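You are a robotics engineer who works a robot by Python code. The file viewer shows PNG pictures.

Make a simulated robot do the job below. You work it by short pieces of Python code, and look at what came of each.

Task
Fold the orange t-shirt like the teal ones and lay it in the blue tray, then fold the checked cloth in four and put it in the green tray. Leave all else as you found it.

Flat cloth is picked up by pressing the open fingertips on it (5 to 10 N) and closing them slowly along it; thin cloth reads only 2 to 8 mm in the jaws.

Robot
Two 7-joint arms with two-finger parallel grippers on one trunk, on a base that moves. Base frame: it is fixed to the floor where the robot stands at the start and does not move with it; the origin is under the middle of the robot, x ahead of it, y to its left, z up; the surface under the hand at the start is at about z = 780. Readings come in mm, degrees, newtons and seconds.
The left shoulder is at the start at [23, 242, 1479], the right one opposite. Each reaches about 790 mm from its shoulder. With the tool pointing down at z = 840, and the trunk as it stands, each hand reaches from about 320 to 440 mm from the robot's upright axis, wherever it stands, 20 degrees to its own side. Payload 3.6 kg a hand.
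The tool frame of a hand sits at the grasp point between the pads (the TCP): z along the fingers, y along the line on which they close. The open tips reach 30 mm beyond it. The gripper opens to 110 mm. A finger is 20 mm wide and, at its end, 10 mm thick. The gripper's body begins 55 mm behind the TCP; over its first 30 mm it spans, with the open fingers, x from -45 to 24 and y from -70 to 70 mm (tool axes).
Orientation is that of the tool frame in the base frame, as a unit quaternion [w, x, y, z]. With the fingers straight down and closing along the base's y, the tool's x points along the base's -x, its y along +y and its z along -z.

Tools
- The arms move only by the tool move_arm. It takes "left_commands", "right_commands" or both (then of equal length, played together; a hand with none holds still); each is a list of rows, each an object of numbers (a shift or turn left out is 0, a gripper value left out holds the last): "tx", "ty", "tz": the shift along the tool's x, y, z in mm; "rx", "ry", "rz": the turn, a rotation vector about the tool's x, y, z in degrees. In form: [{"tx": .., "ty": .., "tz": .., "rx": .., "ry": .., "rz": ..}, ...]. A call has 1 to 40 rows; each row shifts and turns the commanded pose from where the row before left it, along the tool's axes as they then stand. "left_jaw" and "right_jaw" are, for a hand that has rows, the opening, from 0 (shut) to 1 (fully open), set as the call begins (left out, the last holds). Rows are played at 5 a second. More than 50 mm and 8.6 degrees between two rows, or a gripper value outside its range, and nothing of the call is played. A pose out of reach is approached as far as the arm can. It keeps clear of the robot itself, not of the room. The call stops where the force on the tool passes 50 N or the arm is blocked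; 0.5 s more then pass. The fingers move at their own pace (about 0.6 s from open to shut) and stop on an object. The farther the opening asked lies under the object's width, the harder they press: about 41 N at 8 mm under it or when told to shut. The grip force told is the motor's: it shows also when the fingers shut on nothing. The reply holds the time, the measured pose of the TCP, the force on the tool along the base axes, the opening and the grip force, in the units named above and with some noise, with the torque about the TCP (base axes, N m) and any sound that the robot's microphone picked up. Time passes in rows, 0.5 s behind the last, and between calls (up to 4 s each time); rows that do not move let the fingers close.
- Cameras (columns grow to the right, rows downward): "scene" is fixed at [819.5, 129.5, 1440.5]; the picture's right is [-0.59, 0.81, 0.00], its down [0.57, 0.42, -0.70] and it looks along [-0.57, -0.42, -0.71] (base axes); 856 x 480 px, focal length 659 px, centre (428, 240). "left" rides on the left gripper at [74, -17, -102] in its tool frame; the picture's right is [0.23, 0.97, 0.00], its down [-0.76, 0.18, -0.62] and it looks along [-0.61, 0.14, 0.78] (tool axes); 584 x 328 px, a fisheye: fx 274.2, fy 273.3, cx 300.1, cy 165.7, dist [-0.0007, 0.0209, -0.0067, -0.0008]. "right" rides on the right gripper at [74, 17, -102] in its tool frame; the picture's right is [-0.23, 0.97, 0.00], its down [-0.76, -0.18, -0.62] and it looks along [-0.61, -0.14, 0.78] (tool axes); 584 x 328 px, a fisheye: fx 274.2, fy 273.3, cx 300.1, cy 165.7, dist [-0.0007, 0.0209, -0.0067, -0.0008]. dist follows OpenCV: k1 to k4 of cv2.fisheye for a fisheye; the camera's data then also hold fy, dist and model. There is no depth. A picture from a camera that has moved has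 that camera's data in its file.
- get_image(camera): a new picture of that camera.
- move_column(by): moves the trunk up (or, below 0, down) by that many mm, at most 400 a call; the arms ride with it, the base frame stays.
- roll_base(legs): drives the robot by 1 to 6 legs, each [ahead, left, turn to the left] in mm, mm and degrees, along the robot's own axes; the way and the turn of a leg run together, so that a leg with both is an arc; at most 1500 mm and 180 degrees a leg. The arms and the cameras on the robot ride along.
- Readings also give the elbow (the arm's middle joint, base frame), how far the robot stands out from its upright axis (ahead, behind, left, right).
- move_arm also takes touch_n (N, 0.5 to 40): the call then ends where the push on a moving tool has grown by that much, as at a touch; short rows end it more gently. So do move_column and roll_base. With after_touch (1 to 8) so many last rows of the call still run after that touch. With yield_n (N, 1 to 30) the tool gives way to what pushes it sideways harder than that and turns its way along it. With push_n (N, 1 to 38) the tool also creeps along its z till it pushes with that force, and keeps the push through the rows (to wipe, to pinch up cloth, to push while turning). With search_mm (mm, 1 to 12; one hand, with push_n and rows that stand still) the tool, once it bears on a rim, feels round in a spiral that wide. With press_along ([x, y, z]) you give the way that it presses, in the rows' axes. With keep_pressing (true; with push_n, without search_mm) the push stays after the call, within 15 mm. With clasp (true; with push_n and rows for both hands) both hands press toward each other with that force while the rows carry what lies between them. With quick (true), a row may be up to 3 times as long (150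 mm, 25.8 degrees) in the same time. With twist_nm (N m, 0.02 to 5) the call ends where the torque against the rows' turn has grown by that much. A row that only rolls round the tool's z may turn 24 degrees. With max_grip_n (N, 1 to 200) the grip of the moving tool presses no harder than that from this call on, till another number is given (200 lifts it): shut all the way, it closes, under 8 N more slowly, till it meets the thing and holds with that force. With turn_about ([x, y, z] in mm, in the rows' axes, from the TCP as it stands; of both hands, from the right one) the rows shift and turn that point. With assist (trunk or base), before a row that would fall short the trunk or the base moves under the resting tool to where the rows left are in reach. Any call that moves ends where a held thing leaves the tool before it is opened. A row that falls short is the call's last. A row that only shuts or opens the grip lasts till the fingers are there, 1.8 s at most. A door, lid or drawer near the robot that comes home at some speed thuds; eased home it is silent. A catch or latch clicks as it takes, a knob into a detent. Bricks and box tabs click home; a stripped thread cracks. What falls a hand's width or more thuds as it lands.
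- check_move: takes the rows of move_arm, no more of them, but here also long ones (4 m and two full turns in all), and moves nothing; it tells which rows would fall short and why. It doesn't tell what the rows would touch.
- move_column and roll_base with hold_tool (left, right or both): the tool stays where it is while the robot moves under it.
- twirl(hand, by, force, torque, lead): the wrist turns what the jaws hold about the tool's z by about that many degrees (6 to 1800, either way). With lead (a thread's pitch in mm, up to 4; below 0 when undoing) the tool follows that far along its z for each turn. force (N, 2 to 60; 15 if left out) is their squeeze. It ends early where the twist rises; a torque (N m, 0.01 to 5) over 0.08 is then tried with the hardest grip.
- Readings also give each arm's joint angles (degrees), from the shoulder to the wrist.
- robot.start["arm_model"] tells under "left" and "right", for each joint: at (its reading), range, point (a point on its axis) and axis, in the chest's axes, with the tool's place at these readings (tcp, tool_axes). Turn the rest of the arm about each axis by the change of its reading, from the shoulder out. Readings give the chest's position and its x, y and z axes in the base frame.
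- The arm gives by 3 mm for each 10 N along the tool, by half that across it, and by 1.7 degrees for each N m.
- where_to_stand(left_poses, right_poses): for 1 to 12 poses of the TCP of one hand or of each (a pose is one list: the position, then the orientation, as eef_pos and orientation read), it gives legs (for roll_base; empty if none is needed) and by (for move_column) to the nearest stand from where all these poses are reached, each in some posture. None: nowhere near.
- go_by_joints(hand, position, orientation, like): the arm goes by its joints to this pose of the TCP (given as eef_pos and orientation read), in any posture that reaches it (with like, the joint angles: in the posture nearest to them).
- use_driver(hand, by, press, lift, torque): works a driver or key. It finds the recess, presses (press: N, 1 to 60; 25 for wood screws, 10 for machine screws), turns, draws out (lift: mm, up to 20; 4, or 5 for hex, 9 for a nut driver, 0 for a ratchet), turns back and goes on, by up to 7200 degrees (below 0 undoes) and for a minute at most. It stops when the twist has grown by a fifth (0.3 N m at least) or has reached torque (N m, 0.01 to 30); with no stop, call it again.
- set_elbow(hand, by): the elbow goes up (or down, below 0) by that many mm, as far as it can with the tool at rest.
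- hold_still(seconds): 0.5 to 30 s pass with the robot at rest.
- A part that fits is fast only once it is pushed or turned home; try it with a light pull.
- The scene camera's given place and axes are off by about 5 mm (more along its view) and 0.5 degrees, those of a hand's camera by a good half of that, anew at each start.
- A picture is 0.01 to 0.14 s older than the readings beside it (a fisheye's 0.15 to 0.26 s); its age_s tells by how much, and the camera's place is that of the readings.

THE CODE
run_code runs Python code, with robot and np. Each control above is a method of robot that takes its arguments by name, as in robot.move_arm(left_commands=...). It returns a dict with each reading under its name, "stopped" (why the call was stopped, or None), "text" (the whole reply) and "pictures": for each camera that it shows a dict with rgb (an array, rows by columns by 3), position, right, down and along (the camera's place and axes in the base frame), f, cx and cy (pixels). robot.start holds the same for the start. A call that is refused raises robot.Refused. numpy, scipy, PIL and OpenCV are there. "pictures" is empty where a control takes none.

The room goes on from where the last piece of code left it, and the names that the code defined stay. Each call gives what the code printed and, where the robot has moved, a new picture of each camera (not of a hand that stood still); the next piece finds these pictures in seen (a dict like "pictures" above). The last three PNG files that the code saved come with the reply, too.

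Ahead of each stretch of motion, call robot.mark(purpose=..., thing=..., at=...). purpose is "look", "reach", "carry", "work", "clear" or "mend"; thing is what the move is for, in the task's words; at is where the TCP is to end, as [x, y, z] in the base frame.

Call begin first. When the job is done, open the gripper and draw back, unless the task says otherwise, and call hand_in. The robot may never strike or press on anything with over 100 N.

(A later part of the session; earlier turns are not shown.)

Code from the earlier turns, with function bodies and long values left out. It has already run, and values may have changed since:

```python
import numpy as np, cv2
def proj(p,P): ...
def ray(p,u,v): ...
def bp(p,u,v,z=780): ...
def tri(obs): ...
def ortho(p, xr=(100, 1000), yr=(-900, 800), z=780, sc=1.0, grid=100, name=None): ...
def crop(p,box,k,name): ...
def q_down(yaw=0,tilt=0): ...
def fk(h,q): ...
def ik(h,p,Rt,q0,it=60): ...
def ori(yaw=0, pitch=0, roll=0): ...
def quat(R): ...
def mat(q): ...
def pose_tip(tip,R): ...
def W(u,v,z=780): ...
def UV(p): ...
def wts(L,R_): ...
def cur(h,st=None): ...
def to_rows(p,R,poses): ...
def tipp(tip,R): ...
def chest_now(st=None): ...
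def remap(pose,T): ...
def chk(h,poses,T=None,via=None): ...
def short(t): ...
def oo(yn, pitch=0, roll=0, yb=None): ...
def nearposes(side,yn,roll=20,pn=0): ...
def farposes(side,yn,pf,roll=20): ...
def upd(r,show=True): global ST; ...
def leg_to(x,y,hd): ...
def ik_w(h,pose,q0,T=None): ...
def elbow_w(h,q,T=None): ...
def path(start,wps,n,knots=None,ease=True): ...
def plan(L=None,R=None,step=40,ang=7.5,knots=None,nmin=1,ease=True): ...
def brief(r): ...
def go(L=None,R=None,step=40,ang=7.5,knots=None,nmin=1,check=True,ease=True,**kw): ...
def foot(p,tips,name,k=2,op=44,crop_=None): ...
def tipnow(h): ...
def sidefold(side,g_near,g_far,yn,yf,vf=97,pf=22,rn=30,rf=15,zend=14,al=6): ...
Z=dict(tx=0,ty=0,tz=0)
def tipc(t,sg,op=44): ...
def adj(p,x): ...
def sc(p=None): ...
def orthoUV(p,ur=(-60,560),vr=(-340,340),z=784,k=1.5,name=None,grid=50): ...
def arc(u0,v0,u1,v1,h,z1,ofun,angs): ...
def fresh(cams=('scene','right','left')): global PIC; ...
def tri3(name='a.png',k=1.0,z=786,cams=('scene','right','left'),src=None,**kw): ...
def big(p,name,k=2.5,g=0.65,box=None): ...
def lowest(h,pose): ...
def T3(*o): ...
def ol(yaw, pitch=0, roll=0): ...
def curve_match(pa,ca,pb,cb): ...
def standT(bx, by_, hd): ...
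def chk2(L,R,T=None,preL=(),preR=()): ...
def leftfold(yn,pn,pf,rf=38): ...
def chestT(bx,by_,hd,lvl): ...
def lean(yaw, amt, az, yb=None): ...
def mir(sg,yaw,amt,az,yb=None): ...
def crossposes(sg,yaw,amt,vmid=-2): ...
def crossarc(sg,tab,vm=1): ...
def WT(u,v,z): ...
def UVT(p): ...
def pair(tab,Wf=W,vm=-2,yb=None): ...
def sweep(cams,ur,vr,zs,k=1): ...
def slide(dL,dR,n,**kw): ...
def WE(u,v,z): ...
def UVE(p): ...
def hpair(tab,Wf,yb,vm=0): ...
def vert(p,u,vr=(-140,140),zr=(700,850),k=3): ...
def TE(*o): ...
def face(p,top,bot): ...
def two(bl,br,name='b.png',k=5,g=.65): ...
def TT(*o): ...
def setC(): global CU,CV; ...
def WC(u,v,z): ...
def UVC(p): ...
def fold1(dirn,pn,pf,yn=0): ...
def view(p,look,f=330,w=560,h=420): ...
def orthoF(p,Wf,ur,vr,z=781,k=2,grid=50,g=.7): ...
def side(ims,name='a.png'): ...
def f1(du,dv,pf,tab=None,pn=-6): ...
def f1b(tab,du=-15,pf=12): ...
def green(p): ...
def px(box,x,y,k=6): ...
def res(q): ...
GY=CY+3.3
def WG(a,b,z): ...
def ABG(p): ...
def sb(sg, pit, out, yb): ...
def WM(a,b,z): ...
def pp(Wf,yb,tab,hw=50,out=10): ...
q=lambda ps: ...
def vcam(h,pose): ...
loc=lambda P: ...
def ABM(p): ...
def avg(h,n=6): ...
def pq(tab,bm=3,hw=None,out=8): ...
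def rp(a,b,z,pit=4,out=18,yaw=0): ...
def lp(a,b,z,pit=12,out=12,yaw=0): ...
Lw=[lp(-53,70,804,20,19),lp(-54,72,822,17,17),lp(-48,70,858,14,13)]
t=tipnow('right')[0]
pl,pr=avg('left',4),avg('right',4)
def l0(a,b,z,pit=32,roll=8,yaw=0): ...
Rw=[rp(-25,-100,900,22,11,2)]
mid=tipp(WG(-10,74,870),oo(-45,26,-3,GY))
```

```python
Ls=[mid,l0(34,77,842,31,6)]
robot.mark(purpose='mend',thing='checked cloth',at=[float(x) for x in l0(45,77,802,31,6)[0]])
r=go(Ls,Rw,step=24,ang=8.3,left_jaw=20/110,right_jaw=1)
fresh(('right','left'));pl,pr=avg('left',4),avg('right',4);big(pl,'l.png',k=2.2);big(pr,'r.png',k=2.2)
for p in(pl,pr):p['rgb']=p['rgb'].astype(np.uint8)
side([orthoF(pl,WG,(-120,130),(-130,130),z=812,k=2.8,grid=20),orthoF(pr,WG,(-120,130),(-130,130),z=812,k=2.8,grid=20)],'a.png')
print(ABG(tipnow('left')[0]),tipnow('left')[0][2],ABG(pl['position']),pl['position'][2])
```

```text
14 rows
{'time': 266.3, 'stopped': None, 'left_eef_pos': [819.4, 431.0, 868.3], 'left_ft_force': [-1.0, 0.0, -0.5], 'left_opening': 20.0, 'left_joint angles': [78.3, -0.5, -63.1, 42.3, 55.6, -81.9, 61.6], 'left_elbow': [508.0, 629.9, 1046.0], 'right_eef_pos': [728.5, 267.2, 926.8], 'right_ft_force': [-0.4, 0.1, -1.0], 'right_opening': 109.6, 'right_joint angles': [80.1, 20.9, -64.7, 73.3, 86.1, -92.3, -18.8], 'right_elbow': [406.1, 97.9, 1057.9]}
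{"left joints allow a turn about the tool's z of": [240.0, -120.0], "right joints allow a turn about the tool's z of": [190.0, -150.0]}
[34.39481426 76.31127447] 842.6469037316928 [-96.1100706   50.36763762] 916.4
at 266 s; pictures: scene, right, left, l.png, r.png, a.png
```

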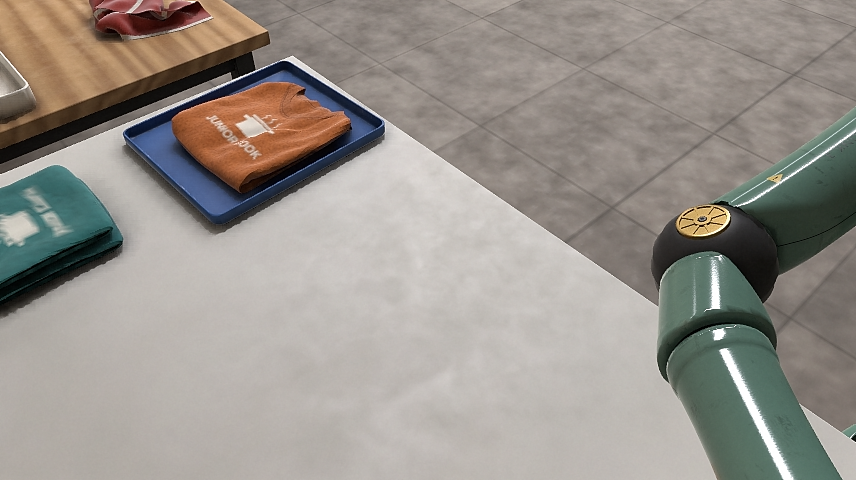

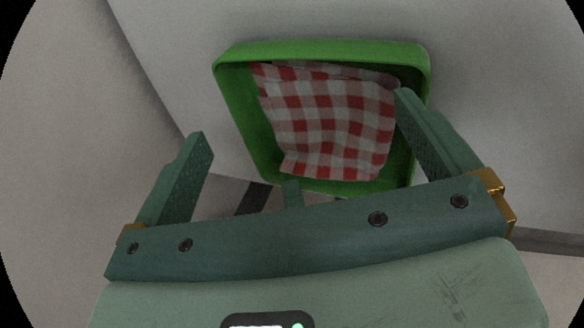

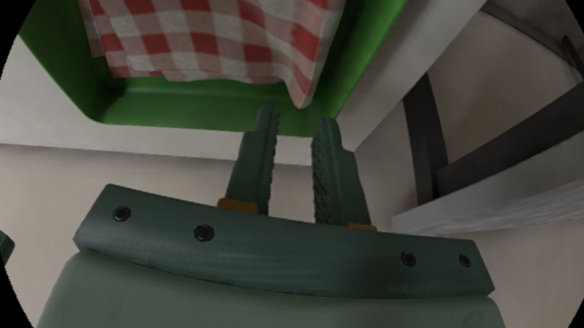

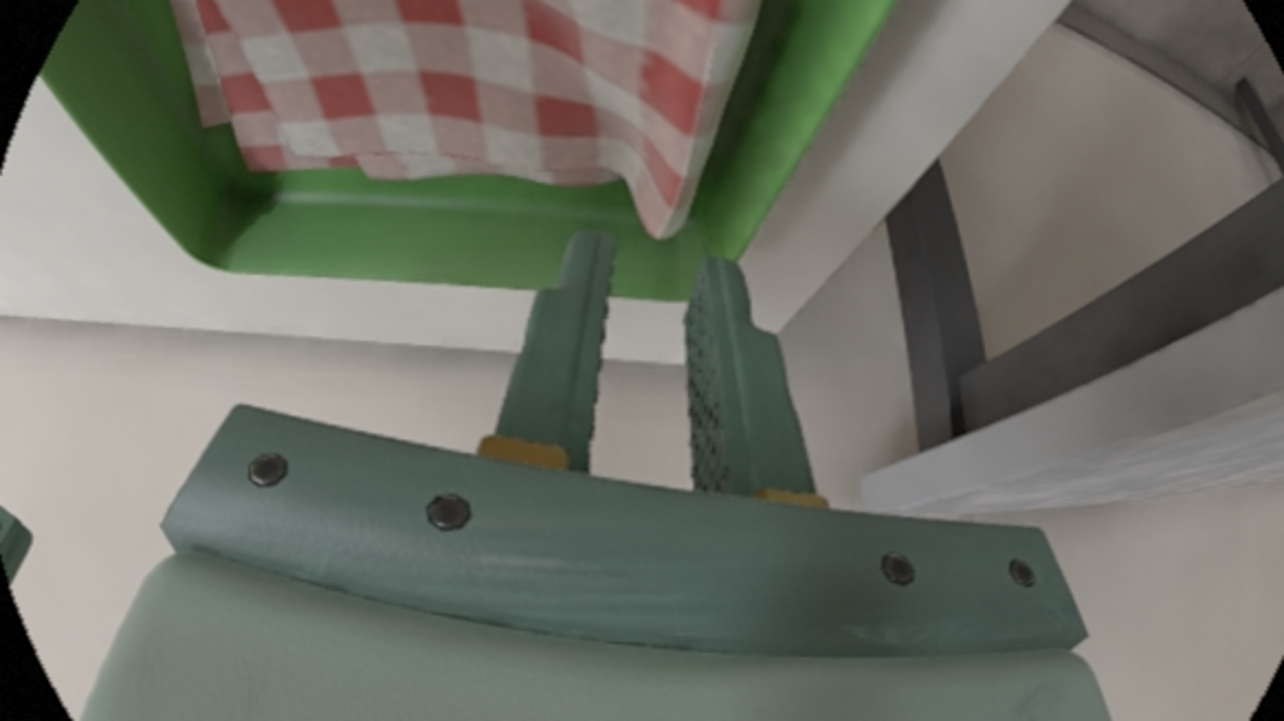

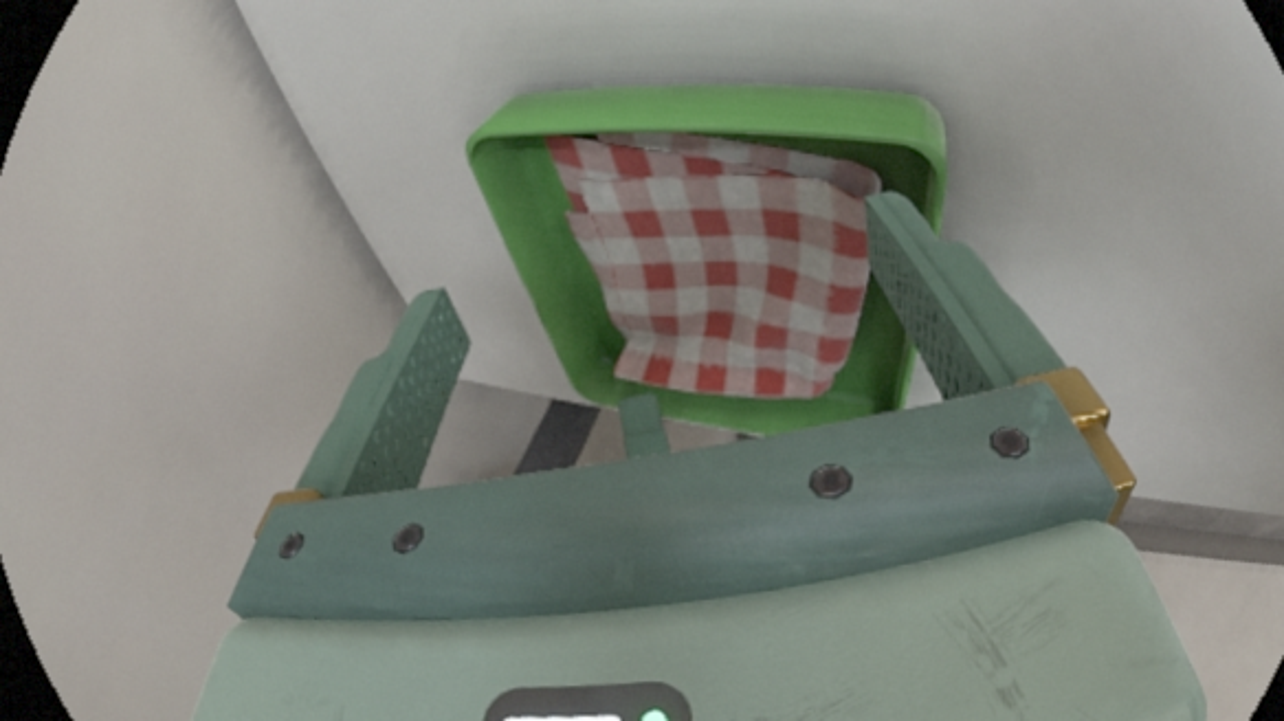

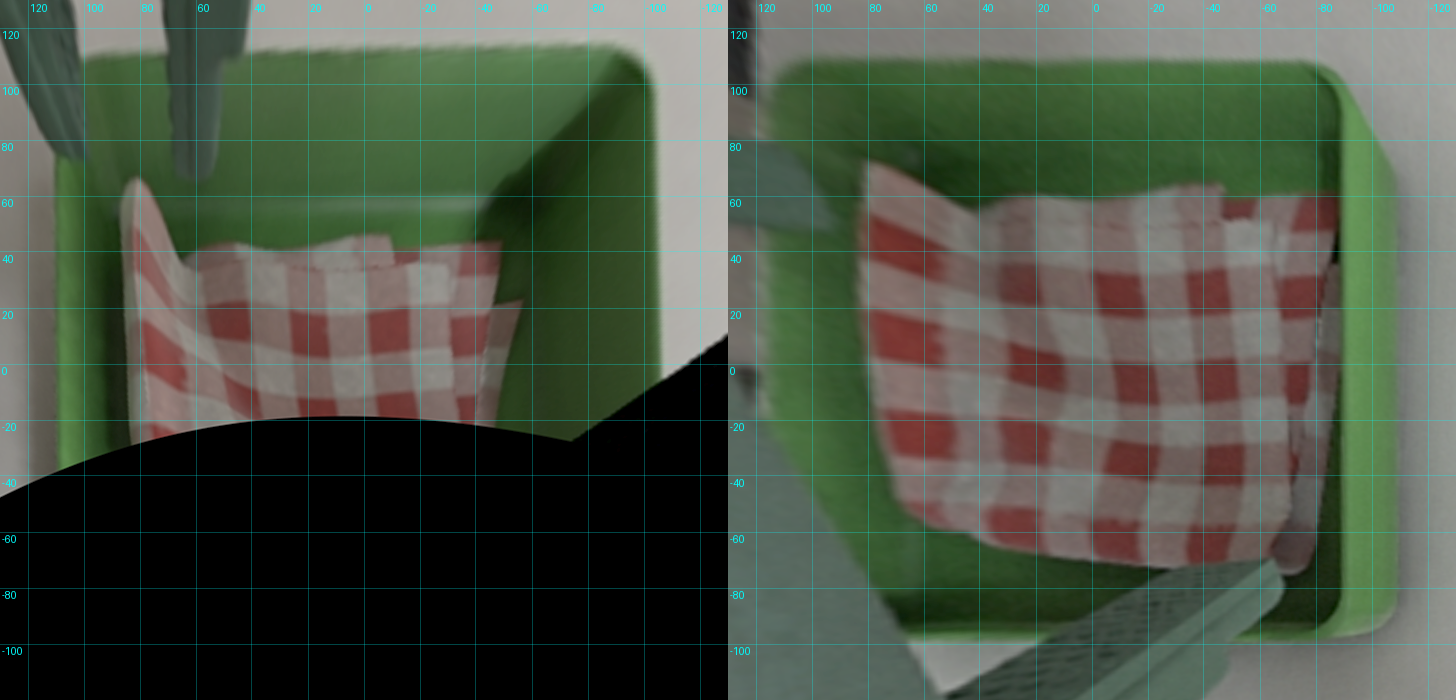

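```python
Ls=[l0(39,81,824,31,6),l0(46,81,801,31,6)]
robot.mark(purpose='mend',thing='checked cloth',at=[float(x) for x in Ls[-1][0]])
r=go(Ls,None,step=10,touch_n=5)
fresh(('right','left'));big(PIC['left'],'l.png',k=2.2);big(PIC['right'],'r.png',k=5,box=(200,30,440,210))
print(ABG(tipnow('left')[0]),tipnow('left')[0][2])
```

```text
6 rows
{'time': 268.4, 'stopped': None, 'left_eef_pos': [831.5, 433.5, 826.7], 'left_ft_force': [-1.0, 0.0, 0.0], 'left_opening': 20.0, 'left_joint angles': [78.3, -6.4, -64.6, 25.6, 51.8, -67.5, 52.7], 'left_elbow': [498.0, 598.9, 1047.0], 'right_eef_pos': [728.5, 267.0, 926.7], 'right_ft_force': [-0.3, 0.0, -1.1], 'right_opening': 109.6, 'right_joint angles': [80.1, 20.9, -64.7, 73.3, 86.1, -92.3, -18.8], 'right_elbow': [406.1, 97.9, 1057.9]}
{"left joints allow a turn about the tool's z of": [220.0, -120.0]}
[45.97035893 81.29152305] 801.2057322777331
at 268 s; pictures: scene, left, l.png, r.png
```

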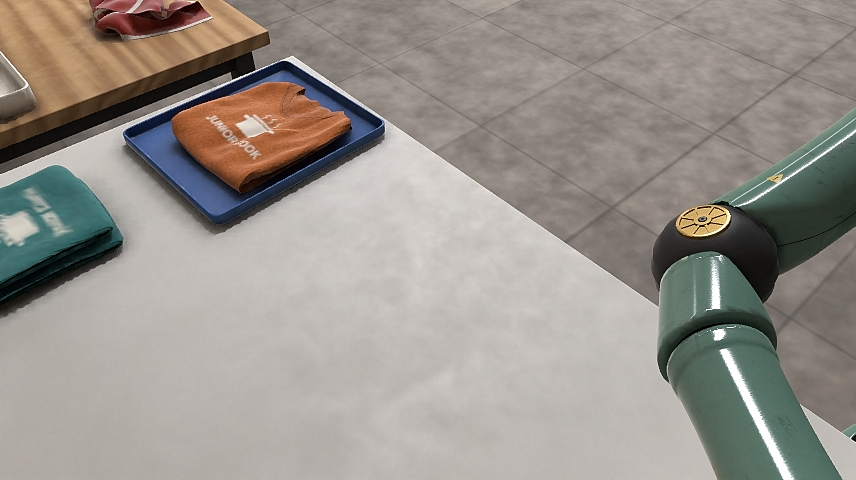

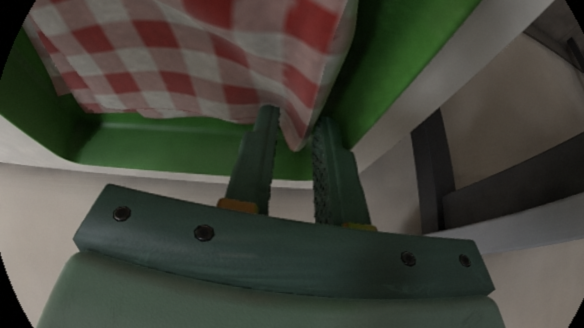

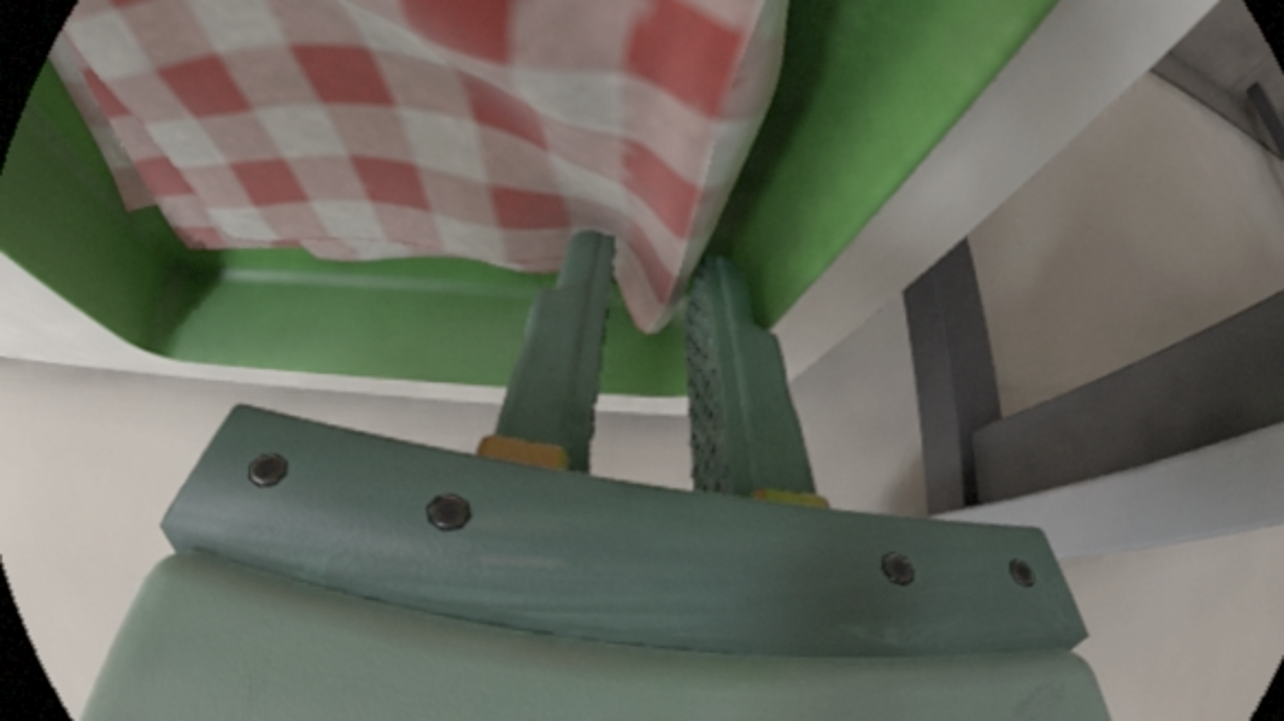

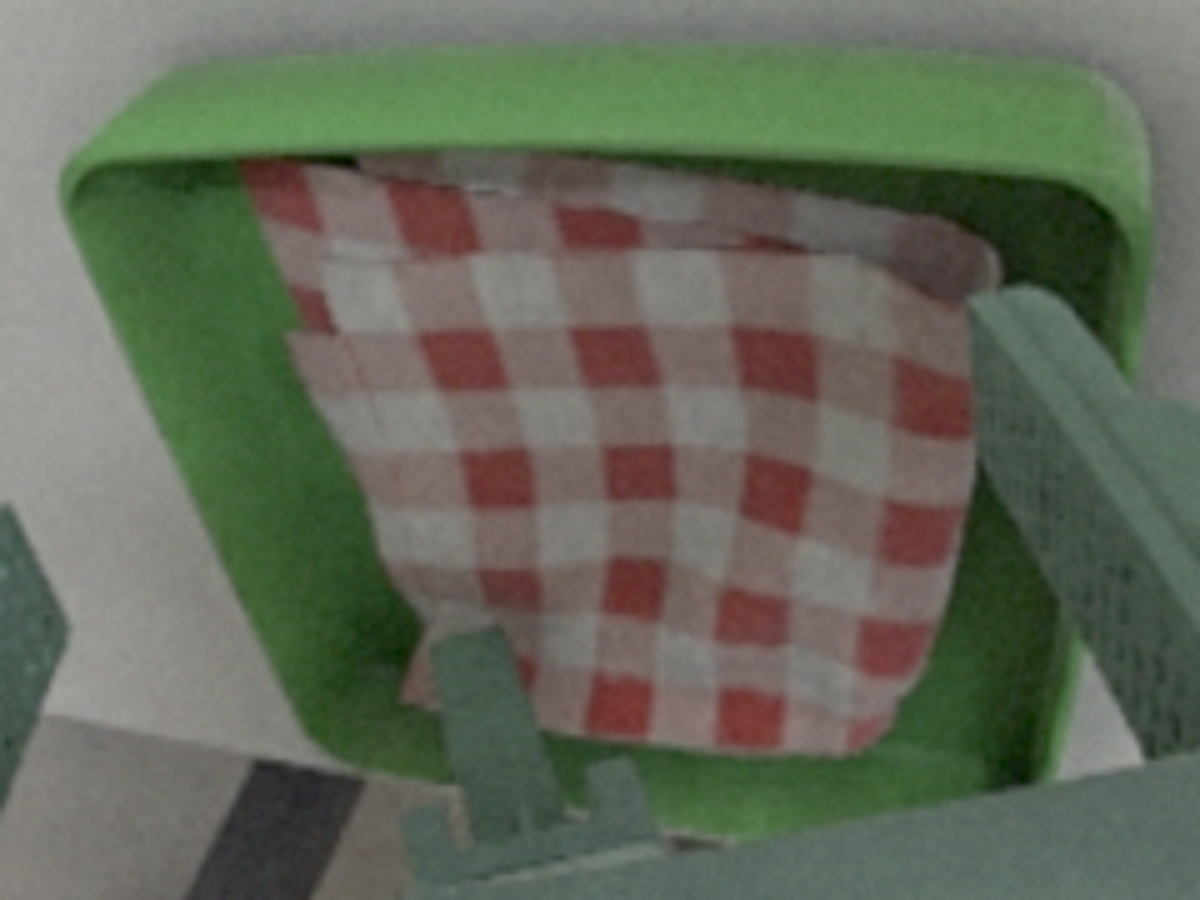

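```python
robot.mark(purpose='mend',thing='checked cloth',at=[float(x) for x in l0(45,57,800,31,-16,-8)[0]])
r=upd(robot.move_arm(left_commands=[Z]*3,left_jaw=0),False);brief(r)
r=go([l0(45,57,801,31,-16,-8)],None,step=5,ang=4)
fresh(('right','left'));big(PIC['left'],'l.png',k=2.2);big(avg('right',4),'r.png',k=5,box=(200,30,440,210))
print(ABG(tipnow('left')[0]),tipnow('left')[0][2])
side([orthoF(PIC['left'],WG,(-120,130),(-130,130),z=789,k=2.8,grid=20),orthoF(PIC['right'],WG,(-120,130),(-130,130),z=789,k=2.8,grid=20)],'a.png')
```

```text
{'time': 269.6, 'stopped': None, 'left_eef_pos': [831.0, 433.6, 826.7], 'left_ft_force': [-0.8, 0.0, -0.4], 'left_opening': 2.0, 'left_joint angles': [78.3, -6.3, -64.4, 25.9, 51.9, -67.8, 52.8], 'left_elbow': [498.0, 598.9, 1047.0], 'right_eef_pos': [728.5, 267.1, 926.7], 'right_ft_force': [-0.3, -0.1, -0.9], 'right_opening': 109.6, 'right_joint angles': [80.1, 20.9, -64.7, 73.3, 86.1, -92.3, -18.8], 'right_elbow': [406.1, 97.9, 1057.9]}
{'left_mean force': [-0.95, 0.09, -0.25], 'right_mean force': [-0.36, 0.07, -1.07], "left joints allow a turn about the tool's z of": [220.0, -120.0]}
8 rows
{'time': 271.6, 'stopped': None, 'left_eef_pos': [830.0, 421.1, 825.0], 'left_ft_force': [-0.5, 0.3, -0.5], 'left_opening': 2.0, 'left_joint angles': [74.3, 0.2, -51.7, 30.4, 69.2, -59.0, 30.1], 'left_elbow': [503.2, 637.0, 1029.9], 'right_eef_pos': [728.6, 267.3, 926.7], 'right_ft_force': [-0.5, 0.0, -1.2], 'right_opening': 109.6, 'right_joint angles': [80.1, 20.9, -64.7, 73.3, 86.1, -92.3, -18.8], 'right_elbow': [406.1, 97.9, 1057.9]}
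{"left joints allow a turn about the tool's z of": [200.0, -140.0]}
[45.9472384  56.79443835] 800.3779759821616
at 272 s; pictures: scene, left, l.png, r.png, a.png
```

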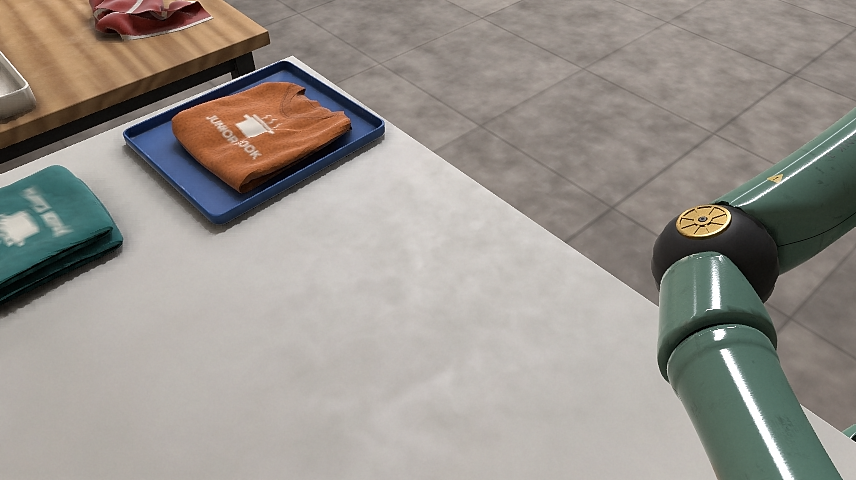

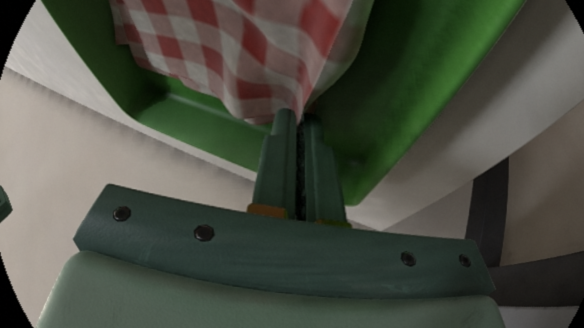

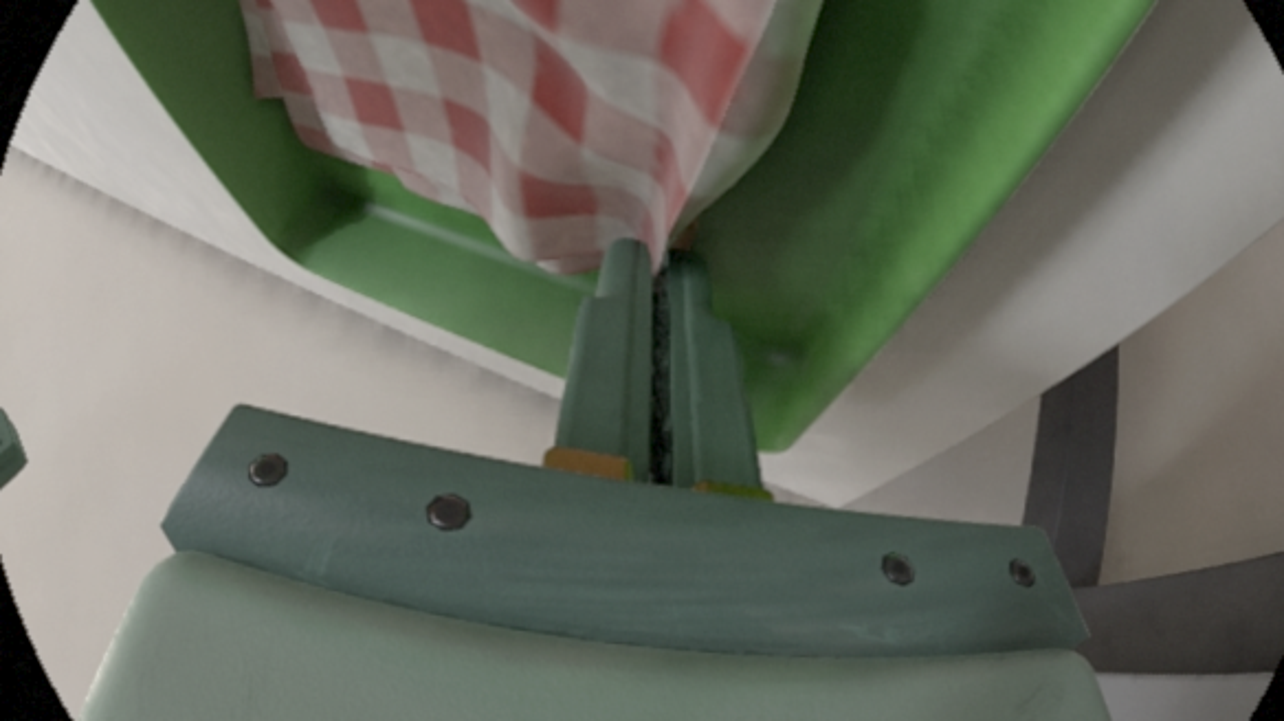

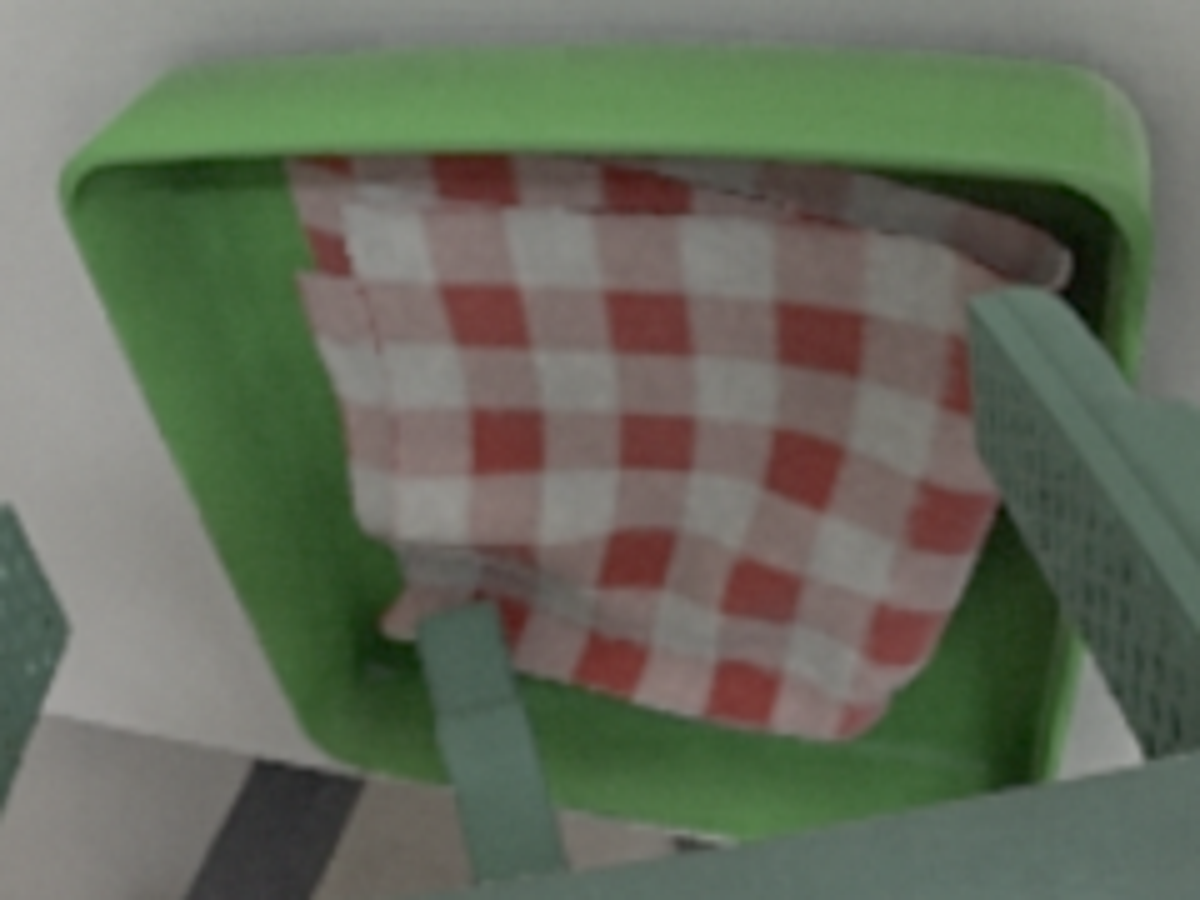

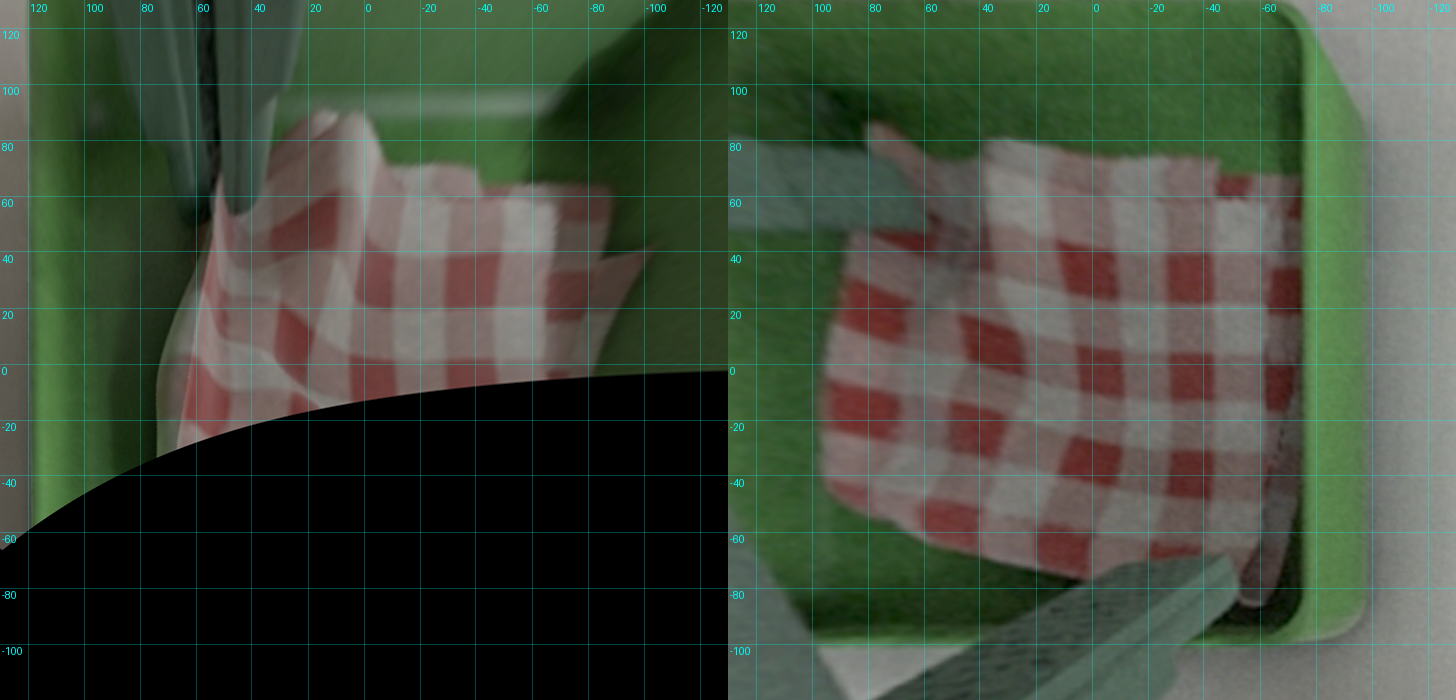

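```python
Ls=[l0(47,68,801,31,-14,-4),l0(47,78,801,31,-4,0)]
robot.mark(purpose='mend',thing='checked cloth',at=[float(x) for x in Ls[-1][0]])
r=go(Ls,None,step=6,ang=4)
fresh(('right','left'));big(PIC['left'],'l.png',k=2.2);big(avg('right',4),'r.png',k=5,box=(200,30,440,210))
print(ABG(tipnow('left')[0]),tipnow('left')[0][2])
side([orthoF(PIC['left'],WG,(-120,130),(-130,130),z=789,k=2.8,grid=20),orthoF(PIC['right'],WG,(-120,130),(-130,130),z=789,k=2.8,grid=20)],'a.png')
```

```text
5 rows
{'time': 272.9, 'stopped': None, 'left_eef_pos': [833.1, 434.7, 827.1], 'left_ft_force': [-1.0, -0.2, 0.0], 'left_opening': 2.0, 'left_joint angles': [76.8, -0.6, -62.6, 32.6, 59.7, -64.4, 50.6], 'left_elbow': [505.0, 630.0, 1038.0], 'right_eef_pos': [728.5, 267.1, 926.8], 'right_ft_force': [-0.4, -0.1, -1.0], 'right_opening': 109.6, 'right_joint angles': [80.1, 20.9, -64.7, 73.4, 86.2, -92.3, -18.8], 'right_elbow': [406.1, 97.9, 1057.9]}
{"left joints allow a turn about the tool's z of": [220.0, -130.0]}
[47.08163308 78.03966142] 801.4032317052432
at 273 s; pictures: scene, left, l.png, r.png, a.png
```

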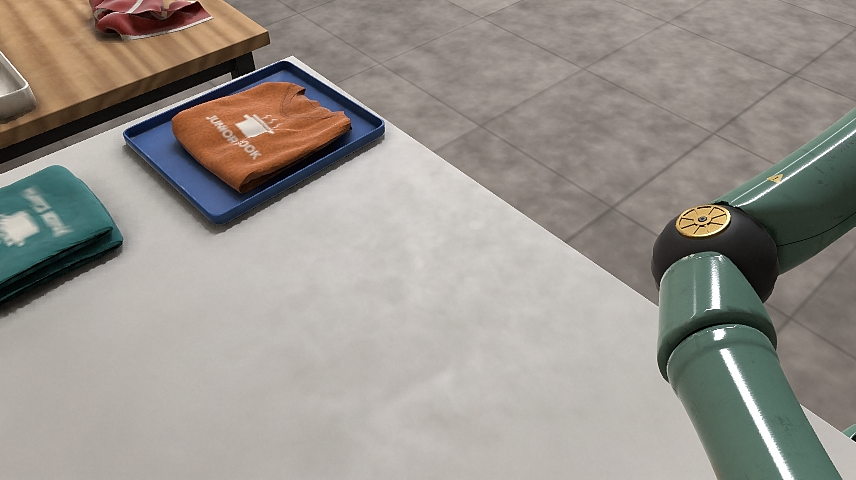

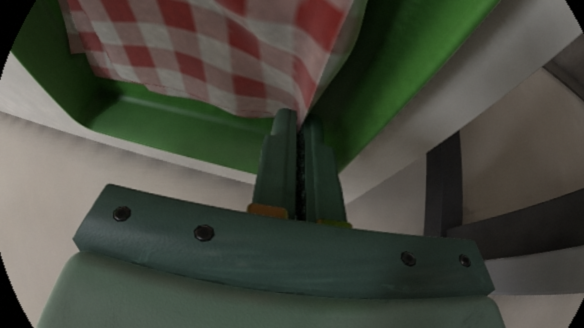

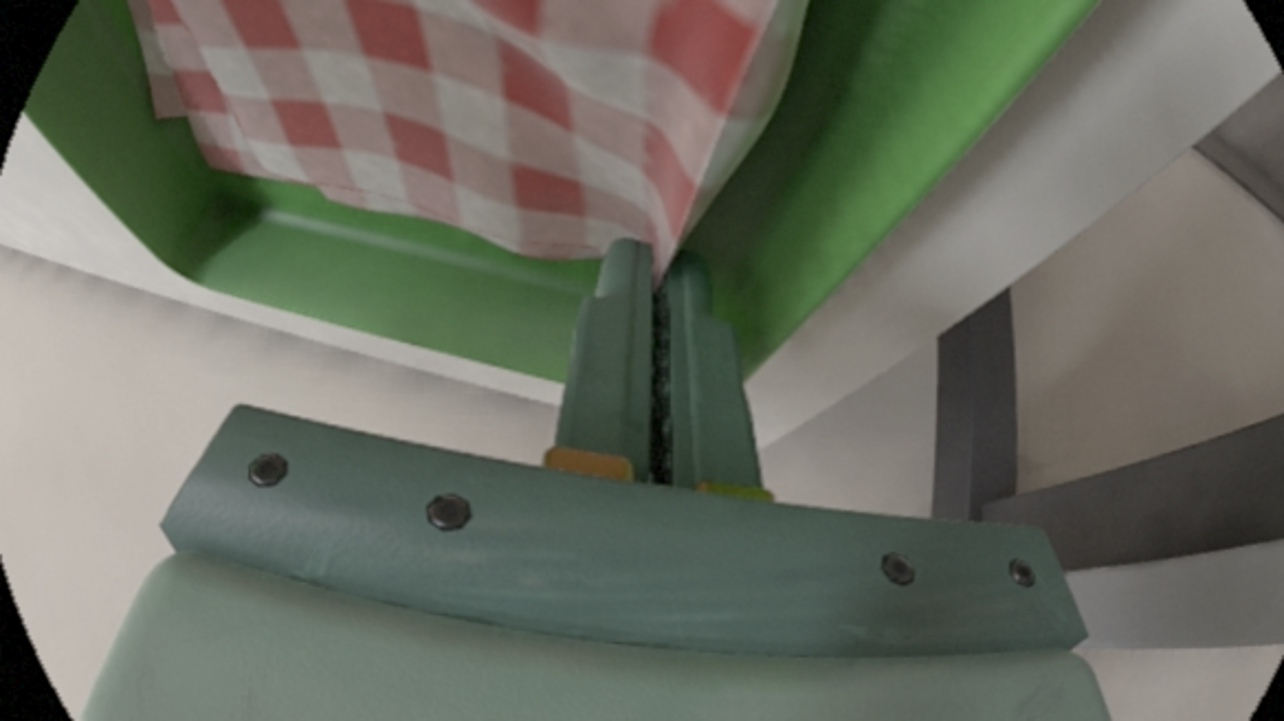

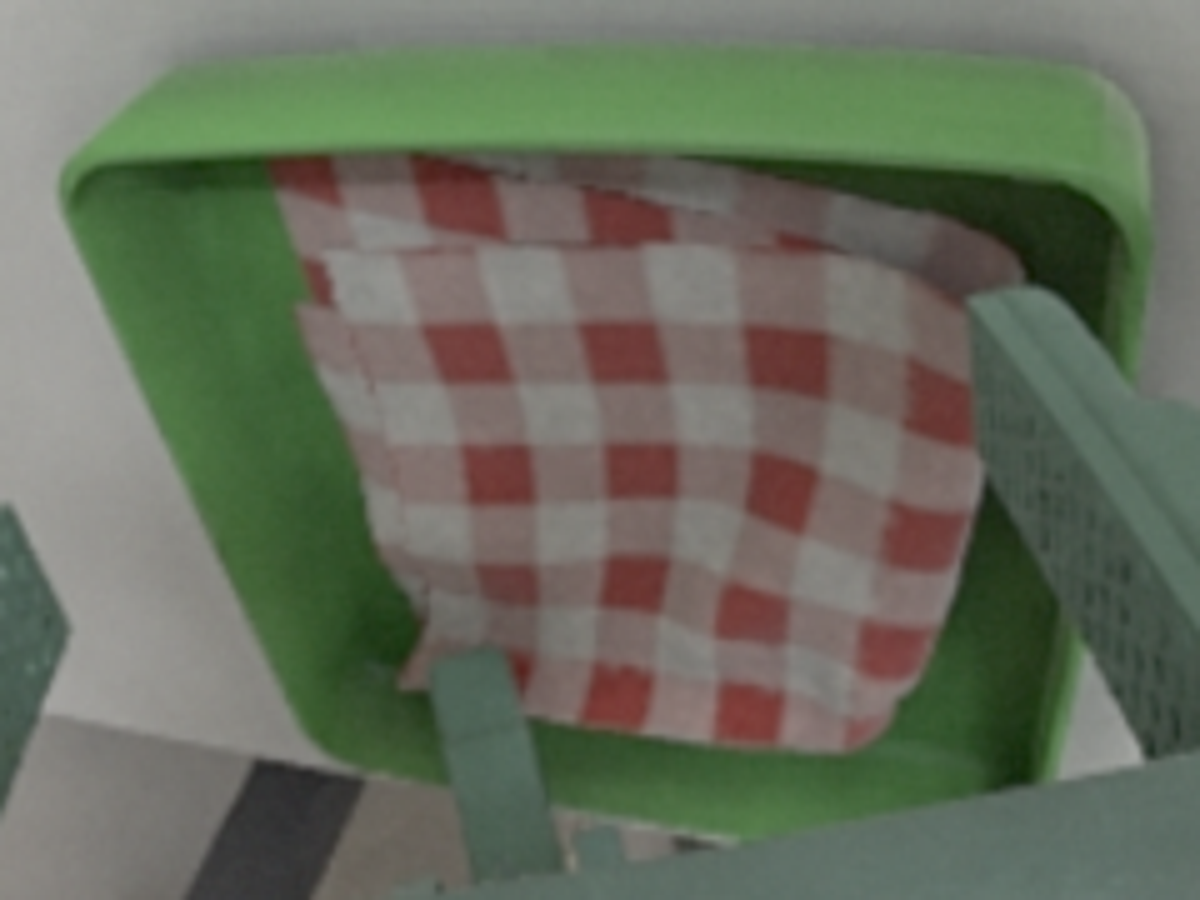

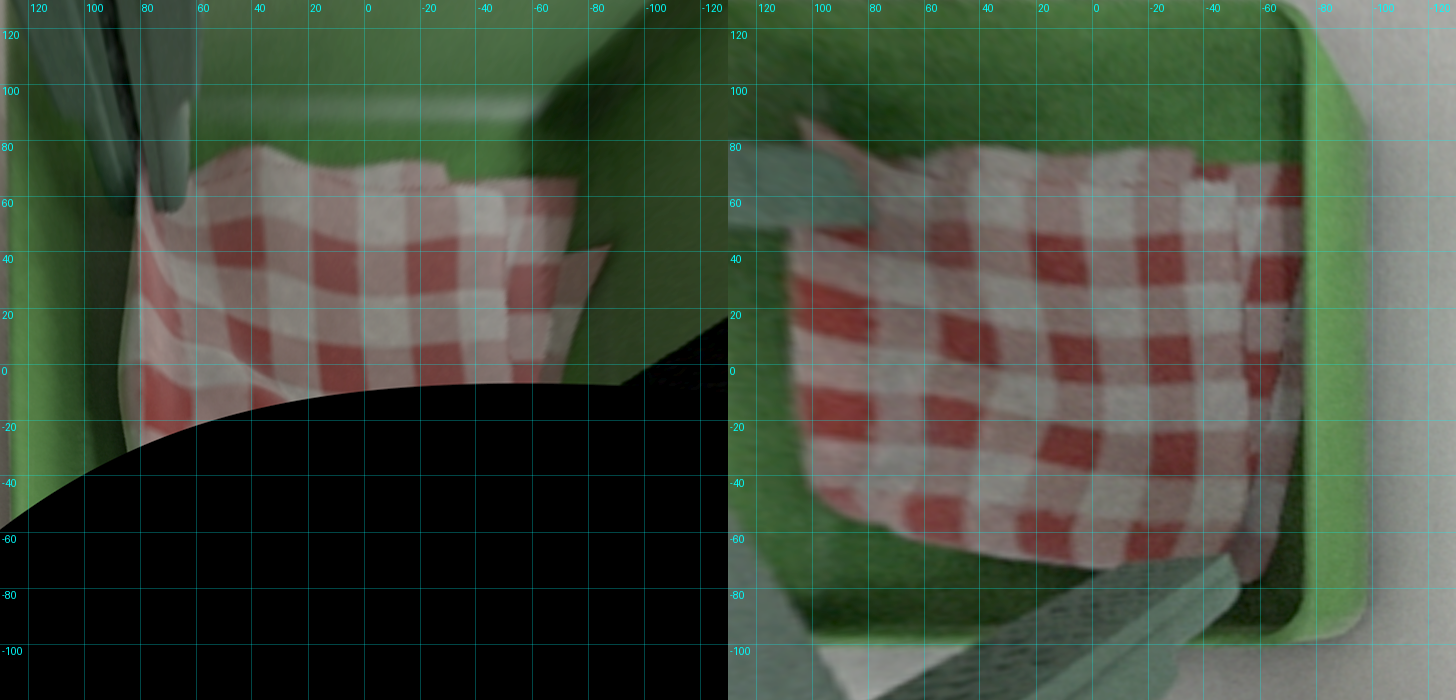

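```python
def r0(a,b,z,pit=30,roll=-4,op=50):
    # (a,b,z): middle of the left-side (inner) fingertip
    R_=ori(GY,pit,roll);return tipp(WG(a,b,z)-R_[:,1]*(op/2+5),R_)
print(np.round(ori(0,30,-4),2))
midr=tipp(WG(0,-108,880),oo(45,26,3,GY))
for pit in(26,29,32):
    Rs=[midr,r0(22,-73,840,pit),r0(36,-73,792,pit)]
    hold=[cur('left')]*3
    print(pit,chk2(hold+[l0(43,44,802,31,-18,-12)],Rs+Rs[-1:]),round(lowest('right',Rs[-1])))
print(ABG(Rs[-1][0]))
```

```text
[[-0.87  0.    0.5 ]
 [-0.03  1.   -0.06]
 [-0.5  -0.07 -0.86]]
26 OK 851
29 OK 844
32 OK 837
[  20.10242207 -101.15221617]
at 273 s; pictures: scene
```

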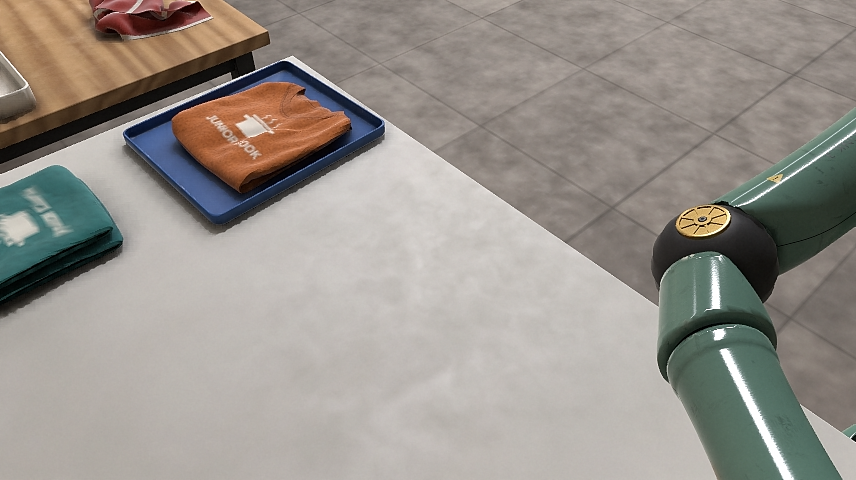

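```python
Rs=[midr,r0(26,-73,832,28)]
robot.mark(purpose='mend',thing='checked cloth',at=[float(x) for x in r0(36,-73,792,28)[0]])
r=go(None,Rs,step=24,ang=8.3,right_jaw=50/110)
fresh(('right','left'));big(avg('right',4),'r.png',k=2.2)
Rq=ori(GY,28,-4)
side([orthoF(PIC['left'],WG,(-40,110),(-130,20),z=787,k=4.6,grid=10),orthoF(PIC['right'],WG,(-40,110),(-130,20),z=787,k=4.6,grid=10)],'a.png')
foot(PIC['right'],[(tipnow('right')[0],cur('right')[1],'cyan')],'l.png',op=50)
print(ABG(PIC['right']['position']),PIC['right']['position'][2])
```

```text
14 rows
{'time': 276.2, 'stopped': None, 'left_eef_pos': [833.2, 434.6, 827.3], 'left_ft_force': [-0.9, -0.3, -0.7], 'left_opening': 2.0, 'left_joint angles': [76.8, -0.8, -62.6, 32.2, 59.7, -64.2, 50.3], 'left_elbow': [504.0, 629.0, 1039.0], 'right_eef_pos': [776.0, 261.6, 860.6], 'right_ft_force': [-0.7, 0.2, -1.1], 'right_opening': 50.0, 'right_joint angles': [77.3, 5.9, -65.3, 49.7, 62.2, -86.1, 67.8], 'right_elbow': [425.9, 176.0, 1039.8]}
{"right joints allow a turn about the tool's z of": [110.0, -240.0]}
[-101.38875913  -79.67153128] 915.9
at 276 s; pictures: scene, right, r.png, a.png, l.png
```

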